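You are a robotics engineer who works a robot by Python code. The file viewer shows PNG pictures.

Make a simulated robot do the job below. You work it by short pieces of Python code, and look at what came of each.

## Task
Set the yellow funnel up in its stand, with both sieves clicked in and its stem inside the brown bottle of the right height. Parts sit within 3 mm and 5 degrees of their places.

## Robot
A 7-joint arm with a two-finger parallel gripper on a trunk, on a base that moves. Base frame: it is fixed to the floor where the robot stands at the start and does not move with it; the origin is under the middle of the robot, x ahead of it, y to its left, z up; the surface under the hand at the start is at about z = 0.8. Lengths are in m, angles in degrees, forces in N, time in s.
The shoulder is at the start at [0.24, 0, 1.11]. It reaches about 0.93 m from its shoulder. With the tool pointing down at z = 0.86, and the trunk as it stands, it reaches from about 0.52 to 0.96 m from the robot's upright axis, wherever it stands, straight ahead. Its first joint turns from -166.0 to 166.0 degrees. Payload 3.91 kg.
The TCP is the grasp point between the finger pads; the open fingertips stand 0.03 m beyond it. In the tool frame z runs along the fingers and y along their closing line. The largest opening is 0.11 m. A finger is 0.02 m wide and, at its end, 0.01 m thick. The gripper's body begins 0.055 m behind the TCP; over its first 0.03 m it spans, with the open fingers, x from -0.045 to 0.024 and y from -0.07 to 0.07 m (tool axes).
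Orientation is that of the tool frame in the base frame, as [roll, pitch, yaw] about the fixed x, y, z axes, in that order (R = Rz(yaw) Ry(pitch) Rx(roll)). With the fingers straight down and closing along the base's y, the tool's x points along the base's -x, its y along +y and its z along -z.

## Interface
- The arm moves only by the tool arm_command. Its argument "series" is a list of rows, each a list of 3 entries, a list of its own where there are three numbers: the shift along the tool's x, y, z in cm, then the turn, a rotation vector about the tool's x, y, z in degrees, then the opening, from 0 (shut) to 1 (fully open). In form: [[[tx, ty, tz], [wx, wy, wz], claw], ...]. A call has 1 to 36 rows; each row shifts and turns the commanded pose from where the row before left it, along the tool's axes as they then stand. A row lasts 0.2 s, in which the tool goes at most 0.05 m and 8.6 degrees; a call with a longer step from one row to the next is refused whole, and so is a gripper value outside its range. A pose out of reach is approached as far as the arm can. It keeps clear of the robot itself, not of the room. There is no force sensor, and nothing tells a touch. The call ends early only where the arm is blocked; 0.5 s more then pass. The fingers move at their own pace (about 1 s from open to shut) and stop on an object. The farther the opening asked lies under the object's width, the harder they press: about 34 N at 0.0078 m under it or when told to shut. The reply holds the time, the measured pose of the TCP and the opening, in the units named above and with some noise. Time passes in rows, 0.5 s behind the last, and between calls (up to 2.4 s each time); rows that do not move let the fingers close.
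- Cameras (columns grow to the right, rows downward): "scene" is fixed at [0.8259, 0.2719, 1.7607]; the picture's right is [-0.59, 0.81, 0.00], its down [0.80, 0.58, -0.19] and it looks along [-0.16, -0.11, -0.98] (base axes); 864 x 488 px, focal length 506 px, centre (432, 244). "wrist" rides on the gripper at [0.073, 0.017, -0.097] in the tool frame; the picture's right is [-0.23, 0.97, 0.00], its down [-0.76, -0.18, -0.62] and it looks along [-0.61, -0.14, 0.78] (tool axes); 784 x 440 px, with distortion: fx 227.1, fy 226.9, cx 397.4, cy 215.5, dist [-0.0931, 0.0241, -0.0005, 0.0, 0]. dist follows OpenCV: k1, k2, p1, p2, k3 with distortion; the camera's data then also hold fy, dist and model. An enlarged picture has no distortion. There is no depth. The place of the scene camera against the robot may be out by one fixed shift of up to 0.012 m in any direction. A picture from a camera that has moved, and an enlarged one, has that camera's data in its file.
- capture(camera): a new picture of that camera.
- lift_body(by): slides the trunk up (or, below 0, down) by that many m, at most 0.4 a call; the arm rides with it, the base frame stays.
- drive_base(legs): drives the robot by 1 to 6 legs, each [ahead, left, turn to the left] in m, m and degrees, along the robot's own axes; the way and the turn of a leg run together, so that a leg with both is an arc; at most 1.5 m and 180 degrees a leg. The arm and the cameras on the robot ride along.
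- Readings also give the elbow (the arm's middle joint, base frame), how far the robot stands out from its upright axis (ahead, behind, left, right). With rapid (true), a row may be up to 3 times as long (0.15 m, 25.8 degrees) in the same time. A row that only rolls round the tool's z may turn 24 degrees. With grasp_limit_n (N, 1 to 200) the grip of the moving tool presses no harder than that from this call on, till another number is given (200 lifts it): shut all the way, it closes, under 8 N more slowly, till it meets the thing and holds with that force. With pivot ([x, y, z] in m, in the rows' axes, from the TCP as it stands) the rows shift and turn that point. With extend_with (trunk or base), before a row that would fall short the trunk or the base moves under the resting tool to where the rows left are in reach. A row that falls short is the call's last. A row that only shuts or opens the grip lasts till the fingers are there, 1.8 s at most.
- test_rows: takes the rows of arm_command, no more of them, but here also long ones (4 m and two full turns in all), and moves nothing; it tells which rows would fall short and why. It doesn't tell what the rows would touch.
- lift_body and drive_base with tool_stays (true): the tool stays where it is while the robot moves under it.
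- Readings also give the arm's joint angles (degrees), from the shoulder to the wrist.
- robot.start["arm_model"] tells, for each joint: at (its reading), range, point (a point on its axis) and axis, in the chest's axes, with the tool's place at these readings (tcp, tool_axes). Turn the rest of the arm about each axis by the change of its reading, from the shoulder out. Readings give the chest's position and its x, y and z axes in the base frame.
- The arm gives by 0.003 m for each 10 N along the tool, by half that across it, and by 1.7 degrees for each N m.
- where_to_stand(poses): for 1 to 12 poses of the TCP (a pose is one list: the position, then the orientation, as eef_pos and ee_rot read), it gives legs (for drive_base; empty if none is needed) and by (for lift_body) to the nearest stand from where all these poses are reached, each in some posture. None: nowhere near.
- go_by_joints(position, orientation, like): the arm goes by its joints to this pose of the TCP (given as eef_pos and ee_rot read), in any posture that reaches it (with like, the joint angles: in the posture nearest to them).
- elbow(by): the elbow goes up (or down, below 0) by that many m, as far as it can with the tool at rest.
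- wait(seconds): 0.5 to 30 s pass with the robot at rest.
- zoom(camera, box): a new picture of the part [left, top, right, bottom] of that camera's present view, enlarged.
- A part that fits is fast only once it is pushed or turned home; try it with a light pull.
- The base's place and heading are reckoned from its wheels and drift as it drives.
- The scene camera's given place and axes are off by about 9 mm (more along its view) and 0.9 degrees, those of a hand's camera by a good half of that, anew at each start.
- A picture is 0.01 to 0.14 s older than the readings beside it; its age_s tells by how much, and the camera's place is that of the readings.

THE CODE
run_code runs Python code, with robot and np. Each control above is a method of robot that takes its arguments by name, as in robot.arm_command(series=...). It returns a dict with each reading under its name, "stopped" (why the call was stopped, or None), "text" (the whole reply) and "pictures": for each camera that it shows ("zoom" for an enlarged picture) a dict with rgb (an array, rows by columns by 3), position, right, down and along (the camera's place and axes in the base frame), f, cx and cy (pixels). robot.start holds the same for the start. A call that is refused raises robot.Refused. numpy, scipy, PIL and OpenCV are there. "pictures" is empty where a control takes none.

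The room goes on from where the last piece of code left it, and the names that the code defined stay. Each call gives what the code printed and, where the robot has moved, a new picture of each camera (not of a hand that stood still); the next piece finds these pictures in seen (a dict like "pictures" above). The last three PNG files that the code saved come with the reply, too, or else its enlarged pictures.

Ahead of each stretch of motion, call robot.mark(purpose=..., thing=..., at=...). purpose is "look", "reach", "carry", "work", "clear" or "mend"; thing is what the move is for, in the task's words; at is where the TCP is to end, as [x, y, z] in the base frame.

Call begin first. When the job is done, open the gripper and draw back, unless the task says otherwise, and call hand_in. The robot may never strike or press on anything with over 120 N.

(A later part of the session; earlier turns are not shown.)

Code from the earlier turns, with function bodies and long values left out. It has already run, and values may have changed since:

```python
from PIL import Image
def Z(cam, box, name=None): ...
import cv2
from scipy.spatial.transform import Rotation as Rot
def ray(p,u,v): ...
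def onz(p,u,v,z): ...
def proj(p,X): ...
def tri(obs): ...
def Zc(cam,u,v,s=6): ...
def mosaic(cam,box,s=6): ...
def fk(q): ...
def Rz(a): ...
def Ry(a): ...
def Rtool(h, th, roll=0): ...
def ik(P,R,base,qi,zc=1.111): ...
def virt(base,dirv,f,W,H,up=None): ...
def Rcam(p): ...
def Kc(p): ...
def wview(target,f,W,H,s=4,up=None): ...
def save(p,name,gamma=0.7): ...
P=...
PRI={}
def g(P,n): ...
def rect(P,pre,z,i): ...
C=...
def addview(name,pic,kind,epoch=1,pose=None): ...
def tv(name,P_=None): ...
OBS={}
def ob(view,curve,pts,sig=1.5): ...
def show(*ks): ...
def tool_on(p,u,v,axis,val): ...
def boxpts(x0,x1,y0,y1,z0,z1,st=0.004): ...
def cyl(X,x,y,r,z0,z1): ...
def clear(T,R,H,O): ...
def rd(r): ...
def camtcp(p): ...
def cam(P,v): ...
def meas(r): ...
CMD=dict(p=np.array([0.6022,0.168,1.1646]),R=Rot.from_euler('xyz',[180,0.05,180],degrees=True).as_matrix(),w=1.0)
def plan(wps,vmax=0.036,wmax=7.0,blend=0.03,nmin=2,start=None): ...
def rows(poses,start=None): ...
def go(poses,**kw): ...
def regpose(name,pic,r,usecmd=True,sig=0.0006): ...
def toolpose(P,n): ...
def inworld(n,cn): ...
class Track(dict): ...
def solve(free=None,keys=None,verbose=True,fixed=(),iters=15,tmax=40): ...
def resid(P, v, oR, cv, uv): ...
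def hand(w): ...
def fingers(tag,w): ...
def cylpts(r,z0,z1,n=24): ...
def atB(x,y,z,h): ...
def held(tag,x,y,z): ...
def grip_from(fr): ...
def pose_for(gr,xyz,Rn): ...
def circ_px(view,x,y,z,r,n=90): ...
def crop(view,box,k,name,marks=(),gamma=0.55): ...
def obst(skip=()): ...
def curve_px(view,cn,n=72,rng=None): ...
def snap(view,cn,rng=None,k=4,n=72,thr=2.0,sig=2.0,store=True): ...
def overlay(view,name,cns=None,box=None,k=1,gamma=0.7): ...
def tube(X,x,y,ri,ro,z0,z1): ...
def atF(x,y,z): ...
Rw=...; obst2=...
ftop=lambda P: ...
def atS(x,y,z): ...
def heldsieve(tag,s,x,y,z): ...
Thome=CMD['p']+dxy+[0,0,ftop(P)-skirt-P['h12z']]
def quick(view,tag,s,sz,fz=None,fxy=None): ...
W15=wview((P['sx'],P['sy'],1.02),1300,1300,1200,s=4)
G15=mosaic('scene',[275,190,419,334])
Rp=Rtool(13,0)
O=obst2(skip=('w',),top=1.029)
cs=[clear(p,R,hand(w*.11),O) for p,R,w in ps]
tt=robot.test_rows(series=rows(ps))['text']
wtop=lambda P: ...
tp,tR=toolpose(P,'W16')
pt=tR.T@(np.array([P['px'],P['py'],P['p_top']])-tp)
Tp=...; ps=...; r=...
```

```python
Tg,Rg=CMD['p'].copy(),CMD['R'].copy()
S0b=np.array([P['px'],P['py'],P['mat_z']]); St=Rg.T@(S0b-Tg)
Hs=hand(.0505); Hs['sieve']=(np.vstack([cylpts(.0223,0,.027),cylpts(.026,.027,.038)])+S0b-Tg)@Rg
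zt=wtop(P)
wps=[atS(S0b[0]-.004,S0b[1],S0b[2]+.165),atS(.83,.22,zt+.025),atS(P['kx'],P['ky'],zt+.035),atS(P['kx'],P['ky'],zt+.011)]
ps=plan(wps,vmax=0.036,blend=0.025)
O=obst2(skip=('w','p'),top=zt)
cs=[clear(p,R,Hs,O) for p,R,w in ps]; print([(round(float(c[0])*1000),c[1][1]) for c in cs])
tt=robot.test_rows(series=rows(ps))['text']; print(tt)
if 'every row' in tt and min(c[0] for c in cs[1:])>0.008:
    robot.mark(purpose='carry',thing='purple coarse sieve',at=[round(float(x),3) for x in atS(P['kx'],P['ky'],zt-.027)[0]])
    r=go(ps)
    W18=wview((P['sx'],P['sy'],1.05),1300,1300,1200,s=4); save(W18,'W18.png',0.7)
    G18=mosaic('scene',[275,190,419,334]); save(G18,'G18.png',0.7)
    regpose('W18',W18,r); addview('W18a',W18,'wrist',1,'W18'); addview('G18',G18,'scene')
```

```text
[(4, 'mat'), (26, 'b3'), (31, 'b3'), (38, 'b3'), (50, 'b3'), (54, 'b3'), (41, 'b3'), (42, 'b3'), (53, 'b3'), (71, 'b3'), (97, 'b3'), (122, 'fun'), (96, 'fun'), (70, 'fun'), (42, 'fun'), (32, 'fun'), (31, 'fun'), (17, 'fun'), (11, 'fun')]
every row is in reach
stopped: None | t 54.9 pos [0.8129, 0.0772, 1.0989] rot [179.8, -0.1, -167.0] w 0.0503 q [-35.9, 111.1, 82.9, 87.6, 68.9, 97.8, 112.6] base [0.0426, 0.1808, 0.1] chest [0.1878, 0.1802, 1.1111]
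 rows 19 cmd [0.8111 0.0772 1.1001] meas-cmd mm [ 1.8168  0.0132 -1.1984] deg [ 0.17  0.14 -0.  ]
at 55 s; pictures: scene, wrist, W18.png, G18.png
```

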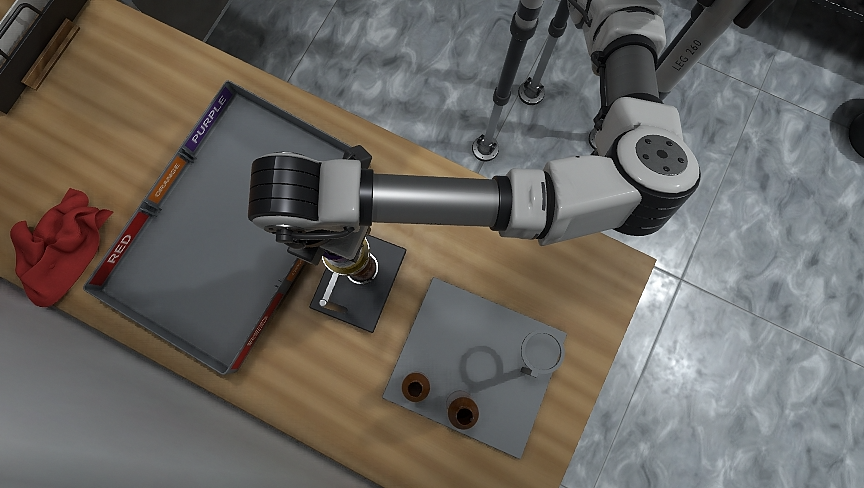

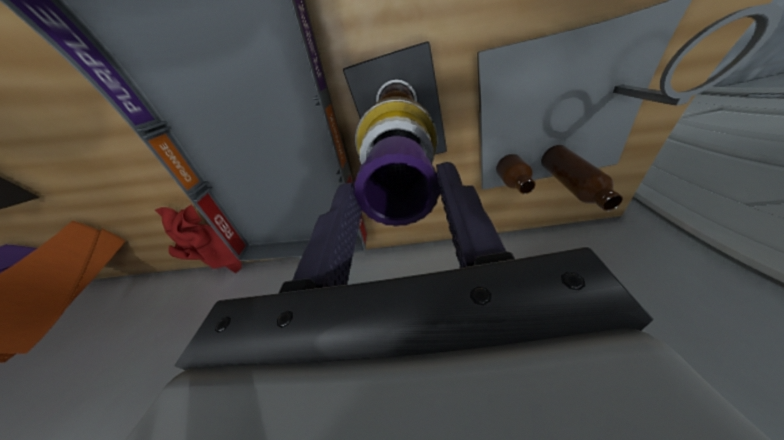

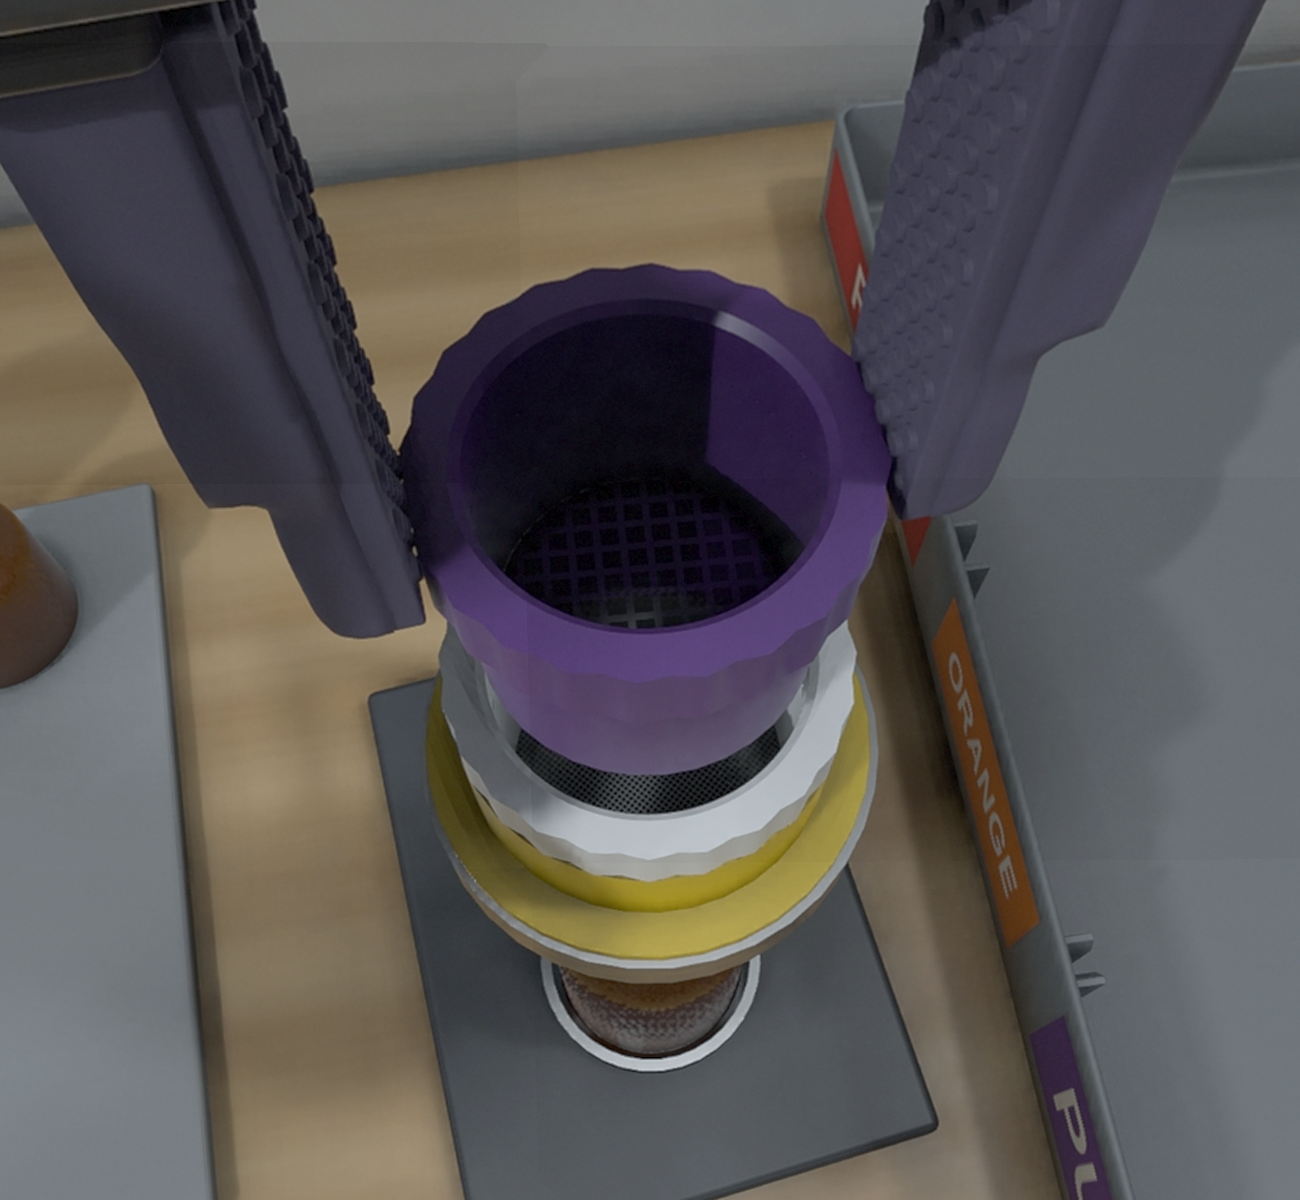

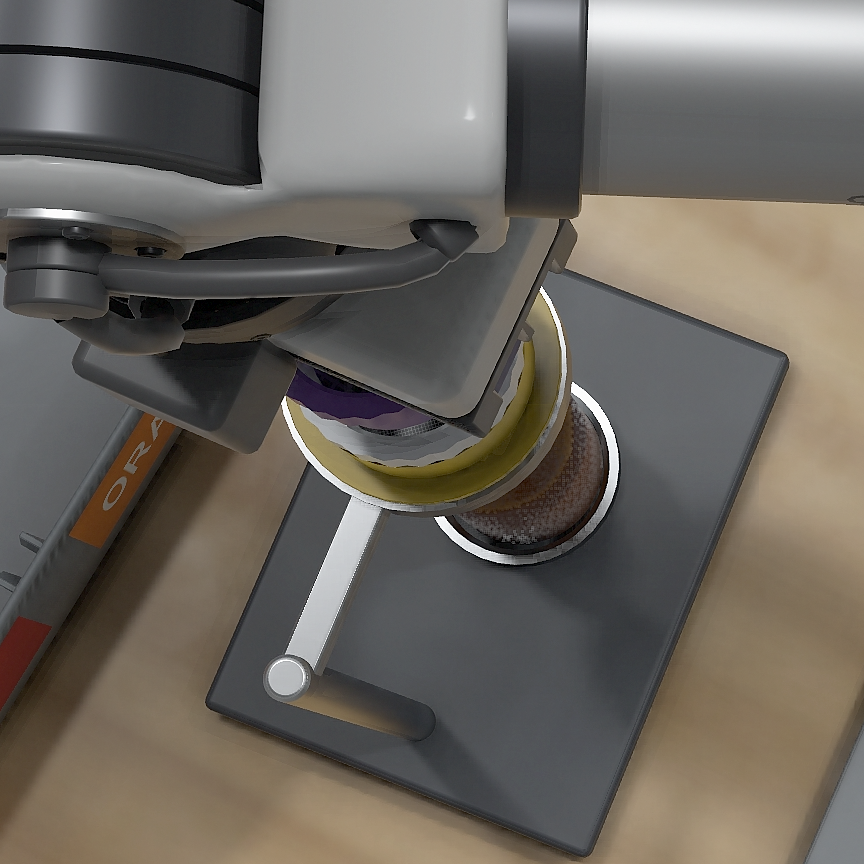

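```python
fr18=heldsieve('h18','p',P['kx'],P['ky'],zt+.011)
ob('W18a','h18_i',[(455,465),(843,465),(648,298),(648,633)],2); ob('W18a','h18_b',[(648,774),(540,738),(760,738)],2)
for c,pts in {'k_i':[(648,820)],'k_o':[(650,857),(441,660),(857,660)],'k_colb':[(650,911)],'ring_o':[(652,968)],'ring_ob':[(652,982)],'seat_o':[(541,970),(650,1071),(760,970)],'base0':[(939,1127)],'base2':[(369,694)],'mat3':[(152,484)]}.items(): ob('W18a',c,pts,2.5)
solve(verbose=False)
snap('W18a','h18_i',[(-50,50),(90,200)],k=3,thr=1.5); snap('W18a','h18_b',[(-55,55)],k=3); snap('W18a','h18_o',[(120,240)],k=5,n=120,sig=3)
snap('W18a','k_i',[(-70,70)],k=2); snap('W18a','k_o',[(-85,85)],k=4,n=120,sig=3); snap('W18a','k_colb',[(-50,50)],k=3); snap('W18a','ring_o',[(-45,40)],k=3); snap('W18a','seat_o',[(-80,80)],k=3)
solve(verbose=False); snap('G18','h18_b',[(-85,-45)],k=4,n=120,sig=1.5); snap('G18','h18_o',[(-110,-55)],k=4,n=120,sig=2)
solve(); show('h18x','h18y','h18z','h18a','h18b','kx','ky','ring_z'); print('white top',wtop(P))
tp,tR=toolpose(P,'W18'); print('tool-cmd',tp-CMD['p'],Rot.from_matrix(tR@CMD['R'].T).as_rotvec(degrees=True))
c,Ro=fr18(P); print('sieve top in tool',tR.T@(c+Ro[:,2]*(P['p_top']-P['mat_z'])-tp))
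overlay('W18a','o1.png',gamma=.7); overlay('G18','o2.png',cns=['h18_b','h18_o','k_i'],box=(260,330,560,530),k=4)
```

```text
cost 127.9 n 2241 iters 3 time 4.0
worst(px): [(('W0a', 'mat1'), 5.4), (('W1a', 'b1_b'), 4.7), (('W0a', 'b2_b'), 4.3), (('W0a', 'b3_b'), 3.8), (('FL0', 'tipLf0'), 3.6), (('FR0', 'bdedge'), 3.4), (('W6a', 'b3_b'), 4.1), (('S0', 'base2'), 3.0), (('FR0', 'scrR2'), 2.5), (('W1b', 'seat_ob'), 2.5)]
h18x=0.8121(0.3), h18y=0.0778(0.4), h18z=1.0399(0.7), h18a=0.0013(7.9), h18b=0.0005(4.3), kx=0.8112(0.3), ky=0.0777(0.3), ring_z=0.9959(0.5)
white top 1.0285845304952572
tool-cmd [ 0.0004  0.0004 -0.0002] [0.1106 0.242  0.0236]
sieve top in tool [-0.0007 -0.0001  0.0224]
at 55 s; pictures: o1.png, o2.png
```

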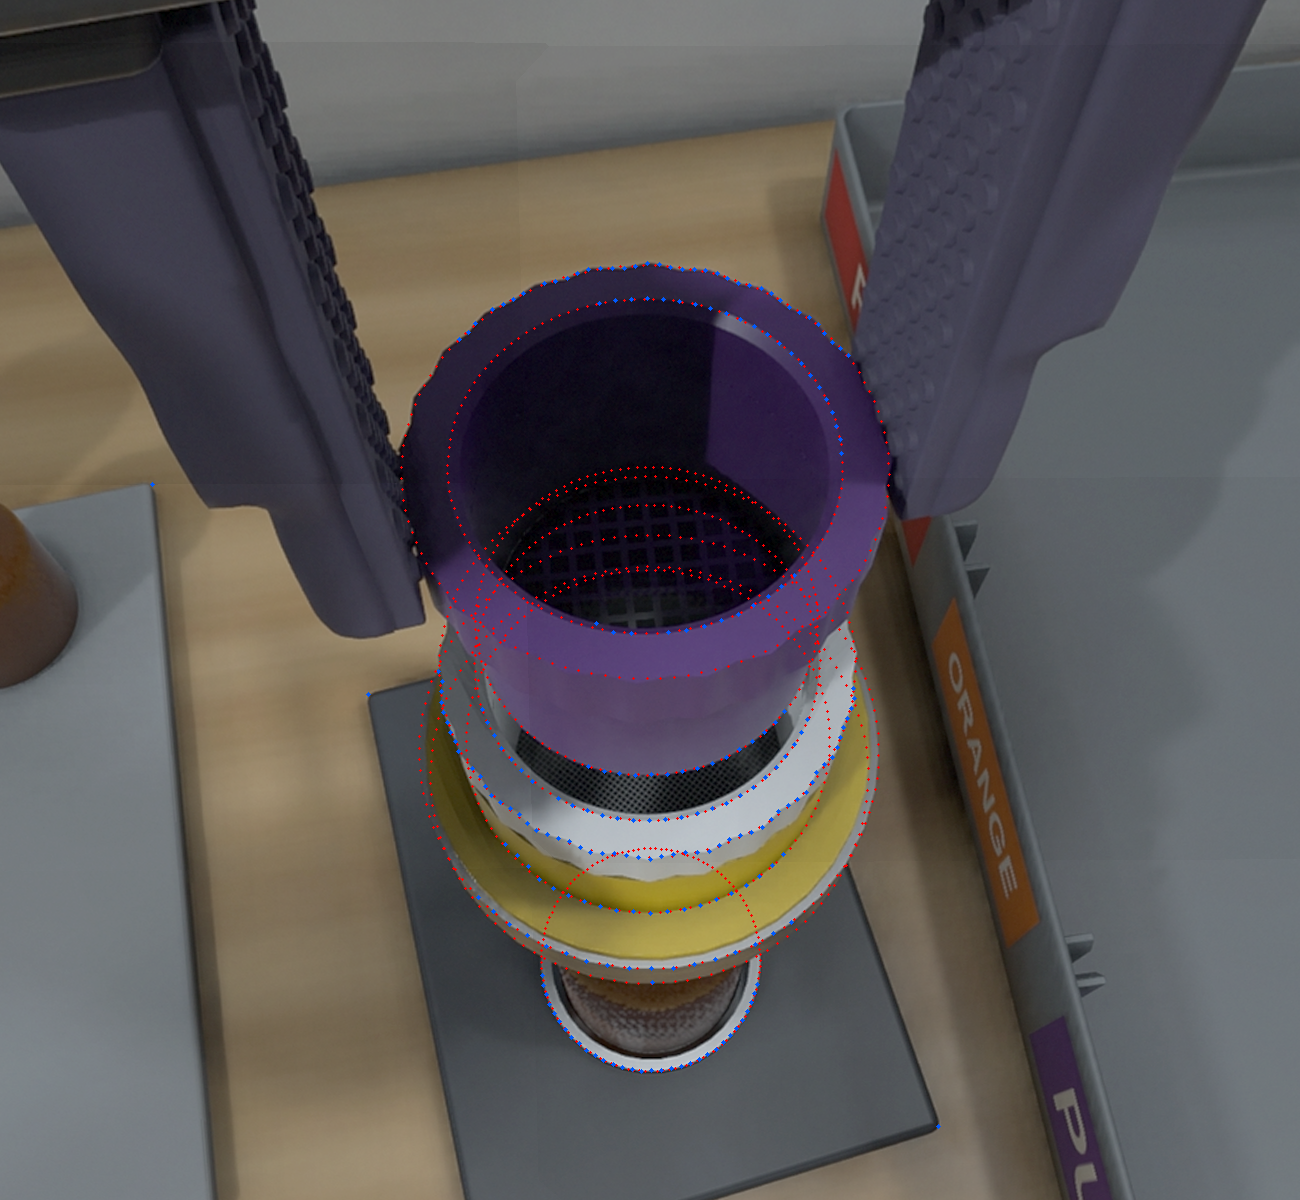

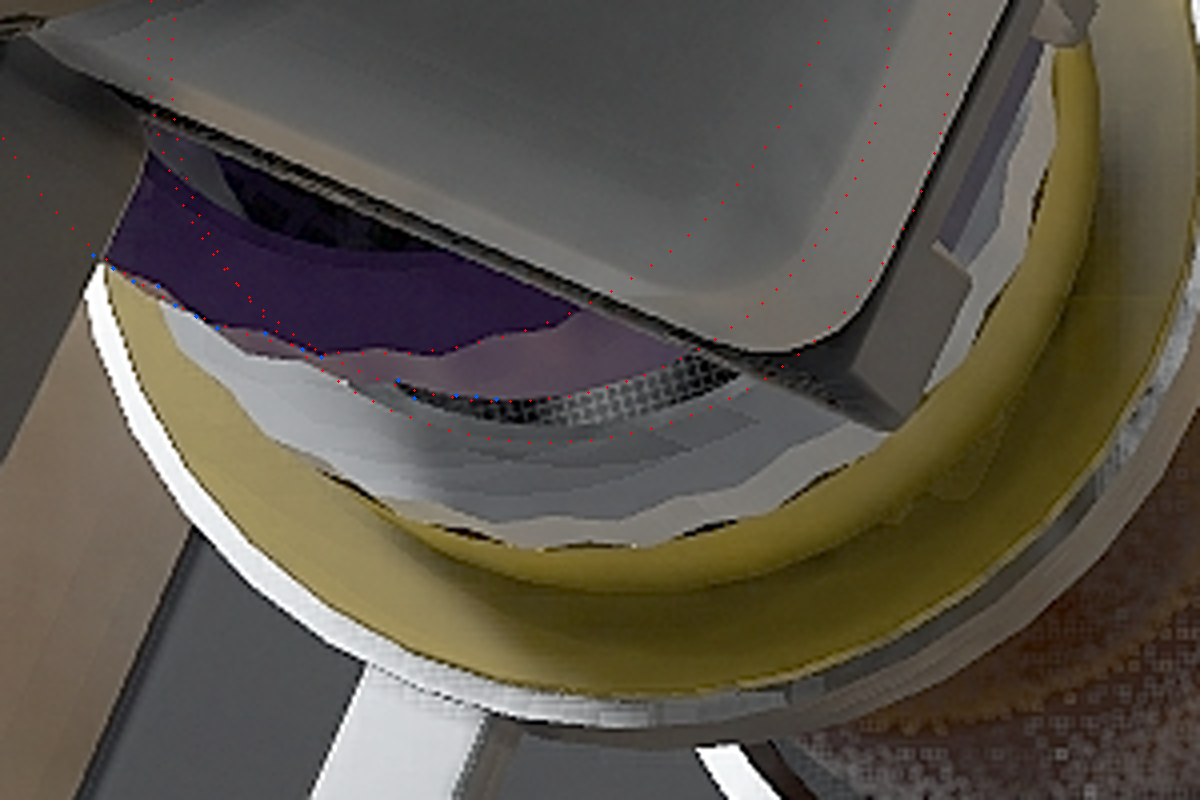

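```python
dxy=np.array([-.0006,-.0002,0]); skp=P['p_fb']-P['mat_z']
p0=CMD['p'].copy(); Th2=p0+dxy+[0,0,wtop(P)-skp-P['h18z']]; print(Th2,skp)
robot.mark(purpose='carry',thing='purple coarse sieve',at=[round(float(x),3) for x in Th2])
r=go([(p0+dxy*a+[0,0,-d],Rw,0.0) for a,d in((.5,.002),(1,.006),(1,.010),(1,.014),(1,.019),(1,.023))])
dz=meas(r)[0][2]-CMD['p'][2]
if r['stopped'] is None and dz<0.002:
    robot.mark(purpose='work',thing='purple coarse sieve',at=[round(float(x),3) for x in Th2])
    r=go([(Th2+[0,0,d],Rw,0.0) for d in(.011,.006,.002,-.001,-.004,-.007,-.007)])
W19=wview((P['sx'],P['sy'],1.03),1300,1300,1200,s=4); save(W19,'W19.png',0.7)
G19=mosaic('scene',[275,190,419,334]); save(G19,'G19.png',0.7)
regpose('W19',W19,r,usecmd=False,sig=.001); addview('W19a',W19,'wrist',1,'W19')
```

```text
[0.8105 0.077  1.062 ] 0.026786406447863786
stopped: None | t 56.5 pos [0.8121, 0.0778, 1.0753] rot [179.8, -0.1, -167.0] w 0.0503 q [-36.3, 109.5, 84.3, 89.6, 70.3, 95.8, 111.7] base [0.0426, 0.1808, 0.1] chest [0.1879, 0.1801, 1.111]
 rows 6 cmd [0.8105 0.077  1.0771] meas-cmd mm [ 1.6168  0.8132 -1.7984] deg [ 0.17  0.14 -0.  ]
stopped: None | t 57.9 pos [0.8109, 0.0774, 1.0617] rot [179.9, 0.1, -166.9] w 0.0503 q [-36.6, 108.3, 85.1, 90.9, 71.6, 94.4, 111.2] base [0.0426, 0.1808, 0.1] chest [0.1869, 0.18, 1.1121]
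 rows 7 cmd [0.8105 0.077  1.055 ] meas-cmd mm [0.4168 0.4132 6.7326] deg [ 0.12 -0.07  0.1 ]
at 58 s; pictures: scene, wrist, W19.png, G19.png
```

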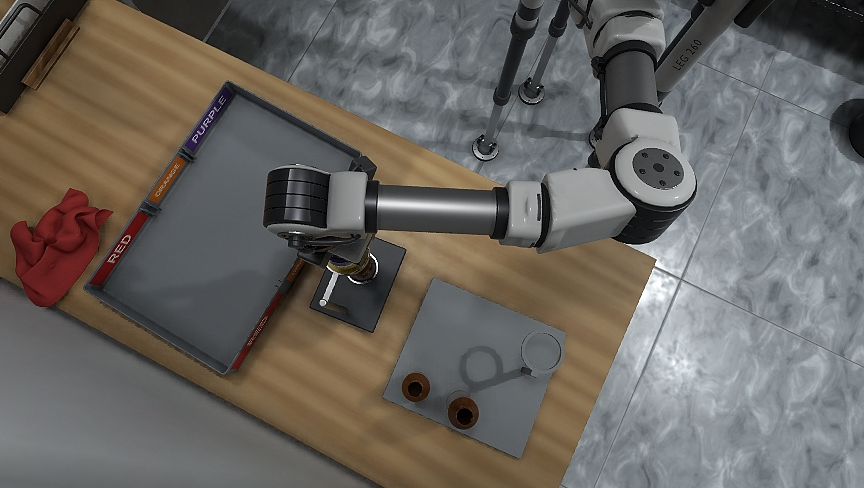

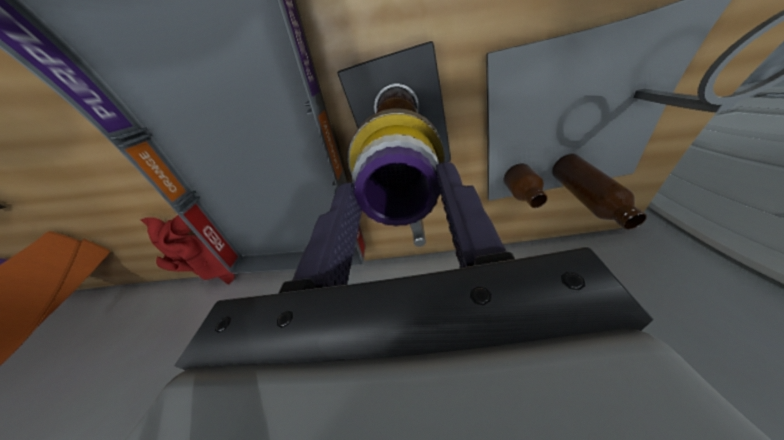

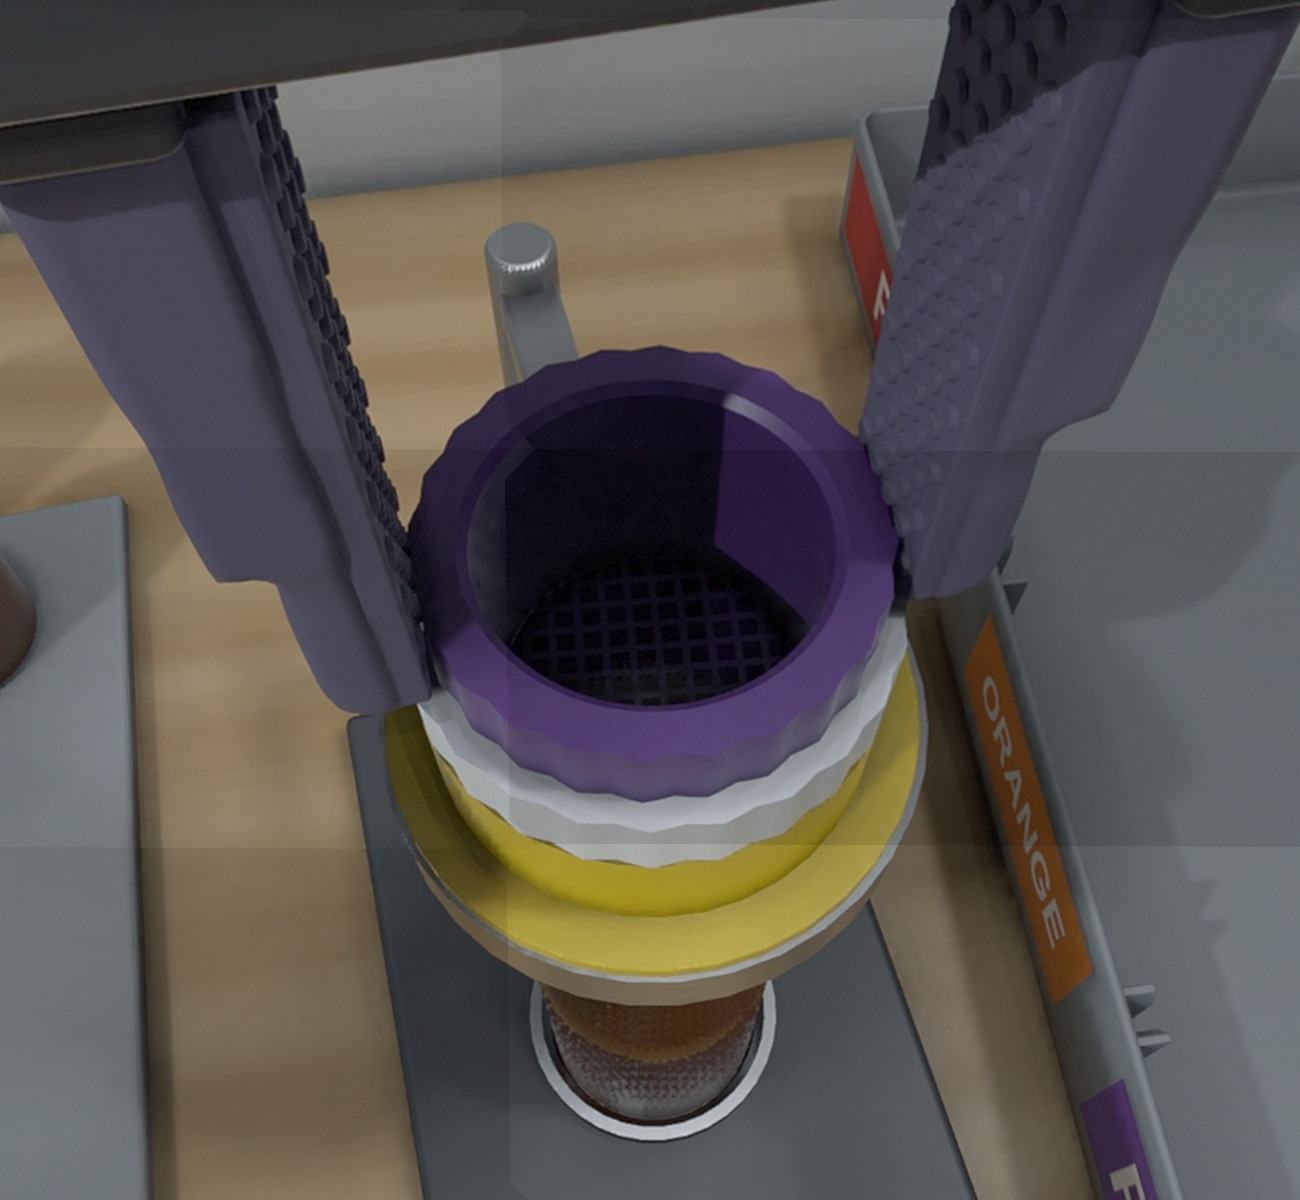

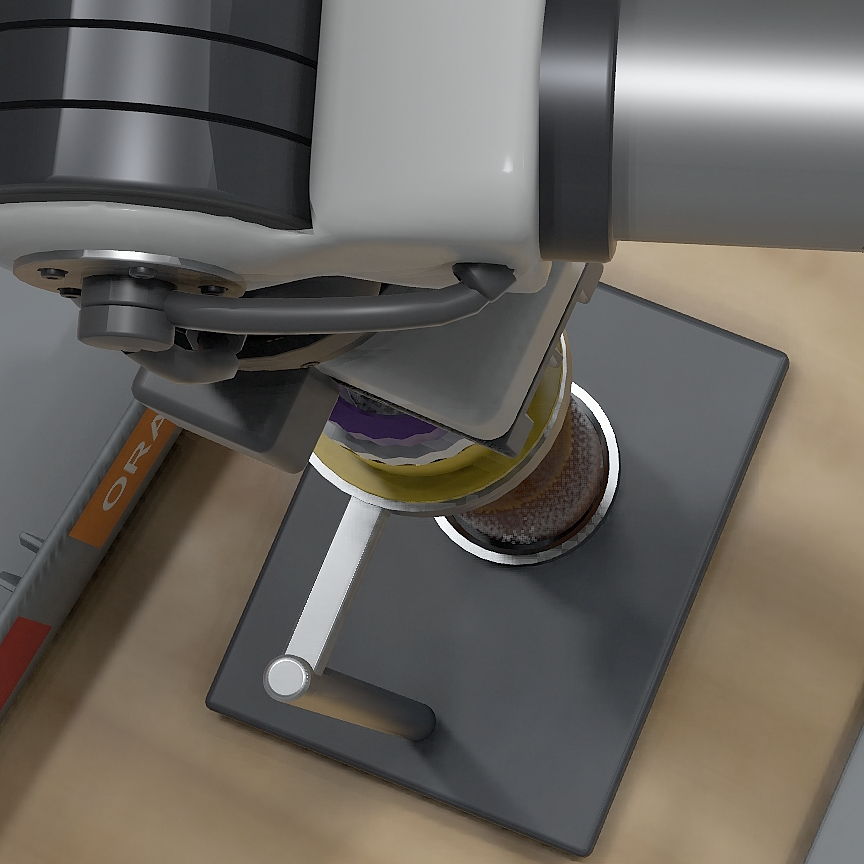

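```python
robot.mark(purpose='work',thing='purple coarse sieve',at=[round(float(x),3) for x in Th2+[0,0,.006]])
r=go([(Th2+[.0003*a,0,d],Rw,0.0) for a,d in((0,-.003),(0,.001),(1,.004),(1,.0065))])
W20=wview((P['sx'],P['sy'],1.03),1300,1300,1200,s=4); save(W20,'W20.png',0.7)
regpose('W20',W20,r,usecmd=False,sig=.001); addview('W20a',W20,'wrist',1,'W20')
# compare both pictures in the hand camera's own frame
def inhand(W,ref):
    Hm=Kc(ref)@(Rcam(ref).T@Rcam(ref['cam']))@(Rcam(W['cam']).T@Rcam(W))@np.linalg.inv(Kc(W))
    return cv2.warpPerspective(W['rgb'],Hm,ref['rgb'].shape[1::-1],flags=cv2.INTER_CUBIC)
a=W19['rgb'][650:1100,400:650]; b=inhand(W20,W19)[650:1100,650:900]
im=np.hstack([a,b]); Image.fromarray(cv2.resize((255*(im/255.)**.7).astype(np.uint8),None,fx=2.4,fy=2.4,interpolation=cv2.INTER_CUBIC)).save('cmp.png')
```

```text
stopped: None | t 59.2 pos [0.8112, 0.0761, 1.0674] rot [179.9, -0.3, -167.0] w 0.0503 q [-36.4, 108.8, 84.8, 90.3, 71.0, 95.1, 111.3] base [0.0426, 0.1808, 0.1] chest [0.1882, 0.179, 1.1108]
 rows 4 cmd [0.8108 0.077  1.0685] meas-cmd mm [ 0.4168 -0.8868 -1.0674] deg [ 0.03  0.31 -0.  ]
at 59 s; pictures: scene, wrist, W20.png, cmp.png
```

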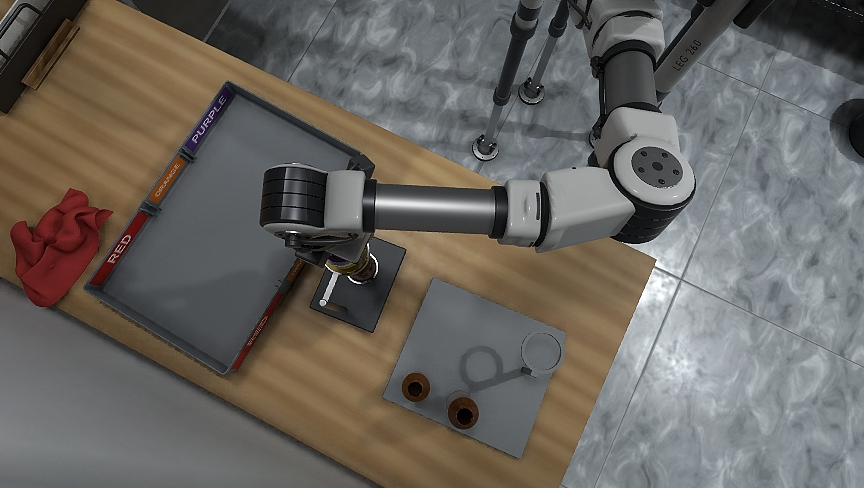

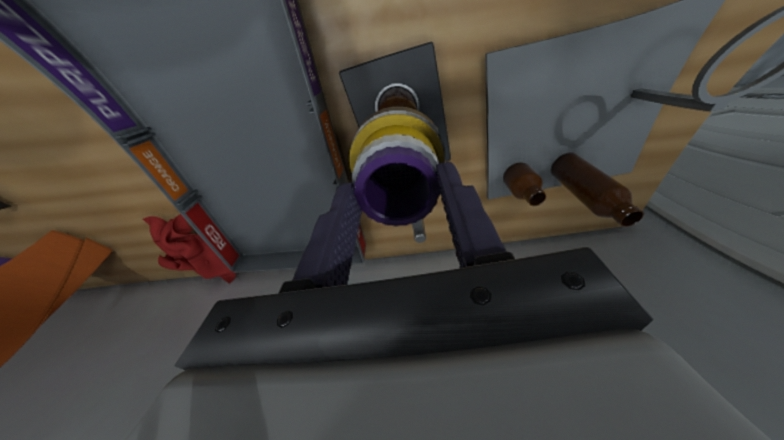

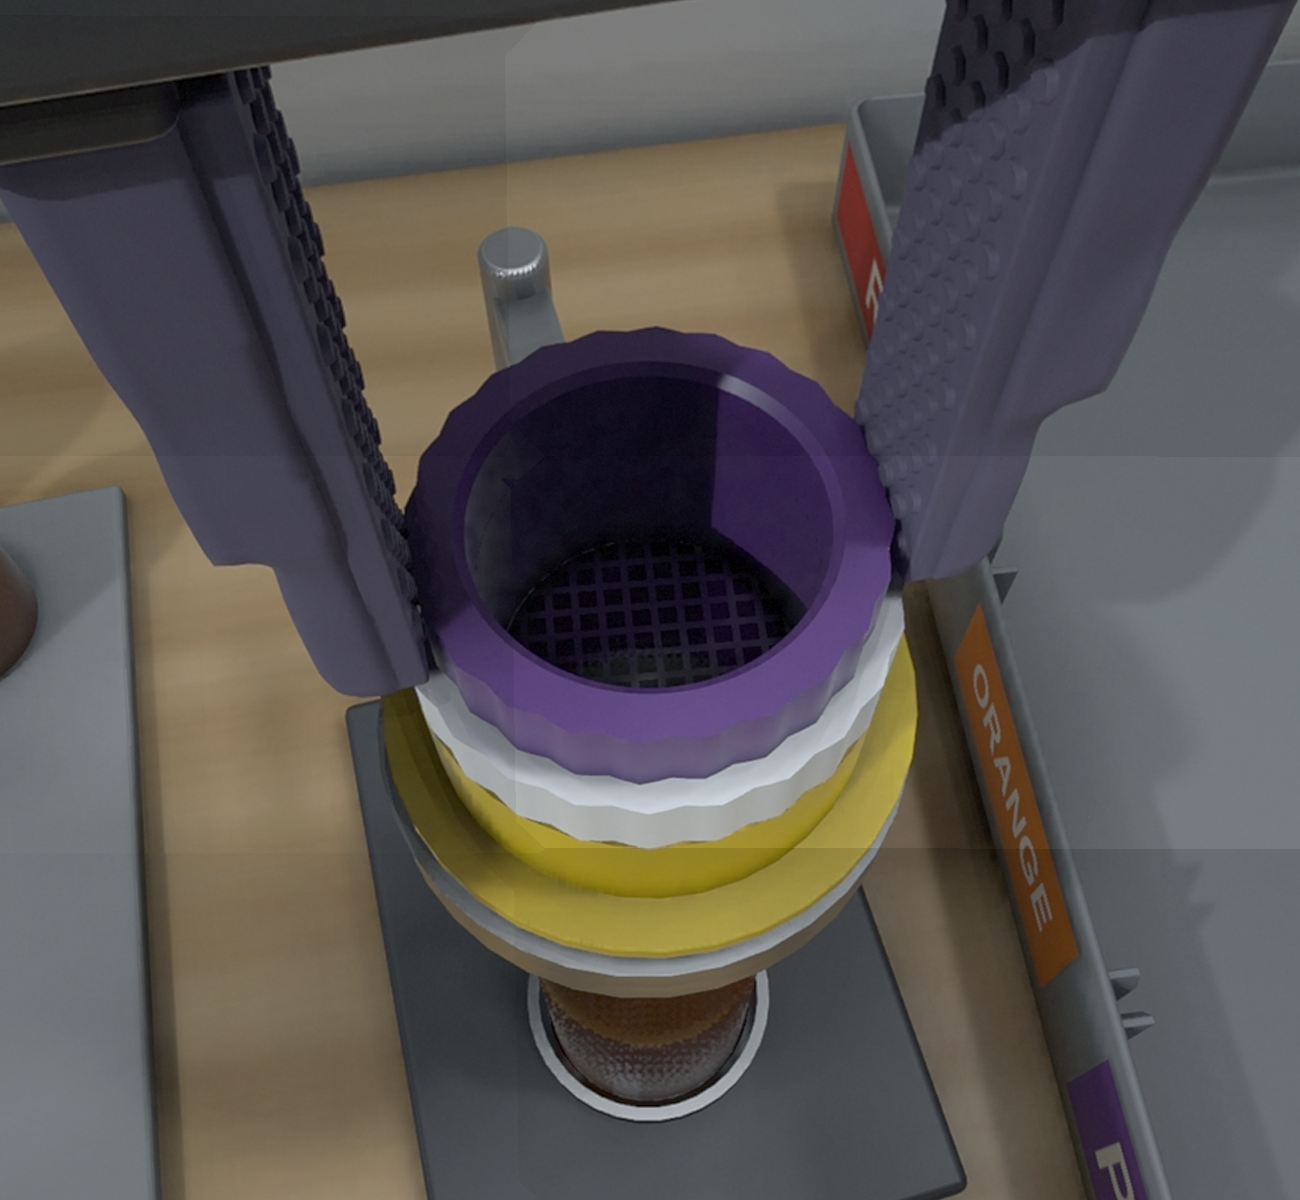

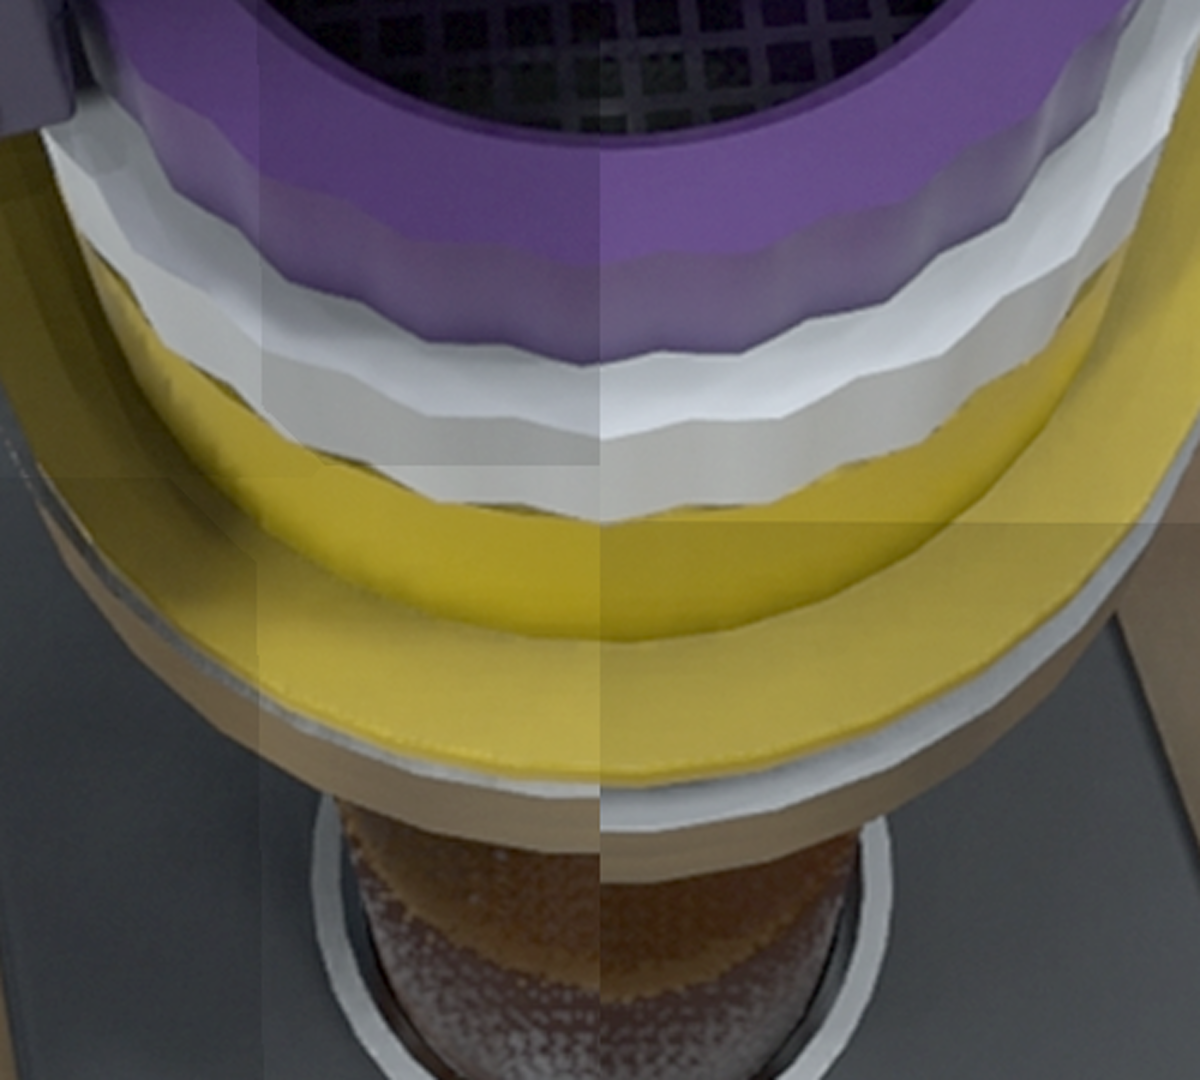

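```python
Tz=Th2+[.0005,.0001,0]
robot.mark(purpose='work',thing='purple coarse sieve',at=[round(float(x),3) for x in Tz])
r=go([(Tz+[0,0,d],Rw,0.0) for d in(.004,.0015,.0,.0)])
end=np.array([0.65,0.07,1.10])
robot.mark(purpose='clear',thing='yellow funnel with both sieves',at=[round(float(x),3) for x in end])
r=go([(Tz,Rw,0.64)])
ps=plan([(Tz+[0,0,.038],Rw,0.7),(end,Rw,1.0)],blend=0.02,vmax=0.032)
O=obst2(skip=('w','p'),top=1.040)
cs=[clear(p,R,hand(w*.11),O) for p,R,w in ps]; print([(round(float(c[0])*1000),c[1][1]) for c in cs])
tt=robot.test_rows(series=rows(ps))['text']; print(tt)
if r['width']>0.066 and 'every row' in tt and min(c[0] for c in cs)>0.006:
    r=go(ps)
    W21=wview((P['sx'],P['sy'],0.93),1800,1000,1300,s=5); save(W21,'W21.png',0.6)
    S1=mosaic('scene',[300,216,576,468]); save(S1,'S1.png',0.8)
    regpose('W21',W21,r); addview('W21a',W21,'wrist',1,'W21'); addview('S1',S1,'scene')
```

```text
stopped: None | t 60.2 pos [0.8105, 0.0761, 1.0622] rot [180.0, -0.3, -167.0] w 0.0503 q [-36.4, 108.3, 85.1, 90.4, 71.4, 94.7, 111.4] base [0.0426, 0.1808, 0.1] chest [0.1881, 0.179, 1.1109]
 rows 4 cmd [0.811  0.0771 1.062 ] meas-cmd mm [-0.4832 -0.9868  0.2326] deg [-0.07  0.29  0.  ]
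stopped: None | t 61.0 pos [0.8105, 0.0762, 1.0622] rot [180.0, -0.3, -167.0] w 0.0705 q [-36.4, 108.4, 85.1, 90.5, 71.4, 94.7, 111.4] base [0.0426, 0.1808, 0.1] chest [0.1882, 0.179, 1.1108]
 rows 1 cmd [0.811  0.0771 1.062 ] meas-cmd mm [-0.4832 -0.8868  0.2326] deg [-0.07  0.29  0.  ]
[(6, 'fun'), (19, 'fun'), (30, 'fun'), (36, 'fun'), (52, 'fun'), (75, 'fun'), (100, 'fun'), (121, 'fun'), (126, 'fun')]
every row is in reach
stopped: None | t 63.3 pos [0.6498, 0.0707, 1.1011] rot [-179.9, 0.1, -167.0] w 0.1091 q [-48.9, 110.8, 69.8, 119.2, 62.1, 96.2, 91.4] base [0.0426, 0.1808, 0.1] chest [0.1879, 0.1793, 1.1087]
 rows 9 cmd [0.65 0.07 1.1 ] meas-cmd mm [-0.2  0.7  1.1] deg [-0.07 -0.12 -0.  ]
at 63 s; pictures: scene, wrist, W21.png, S1.png
```

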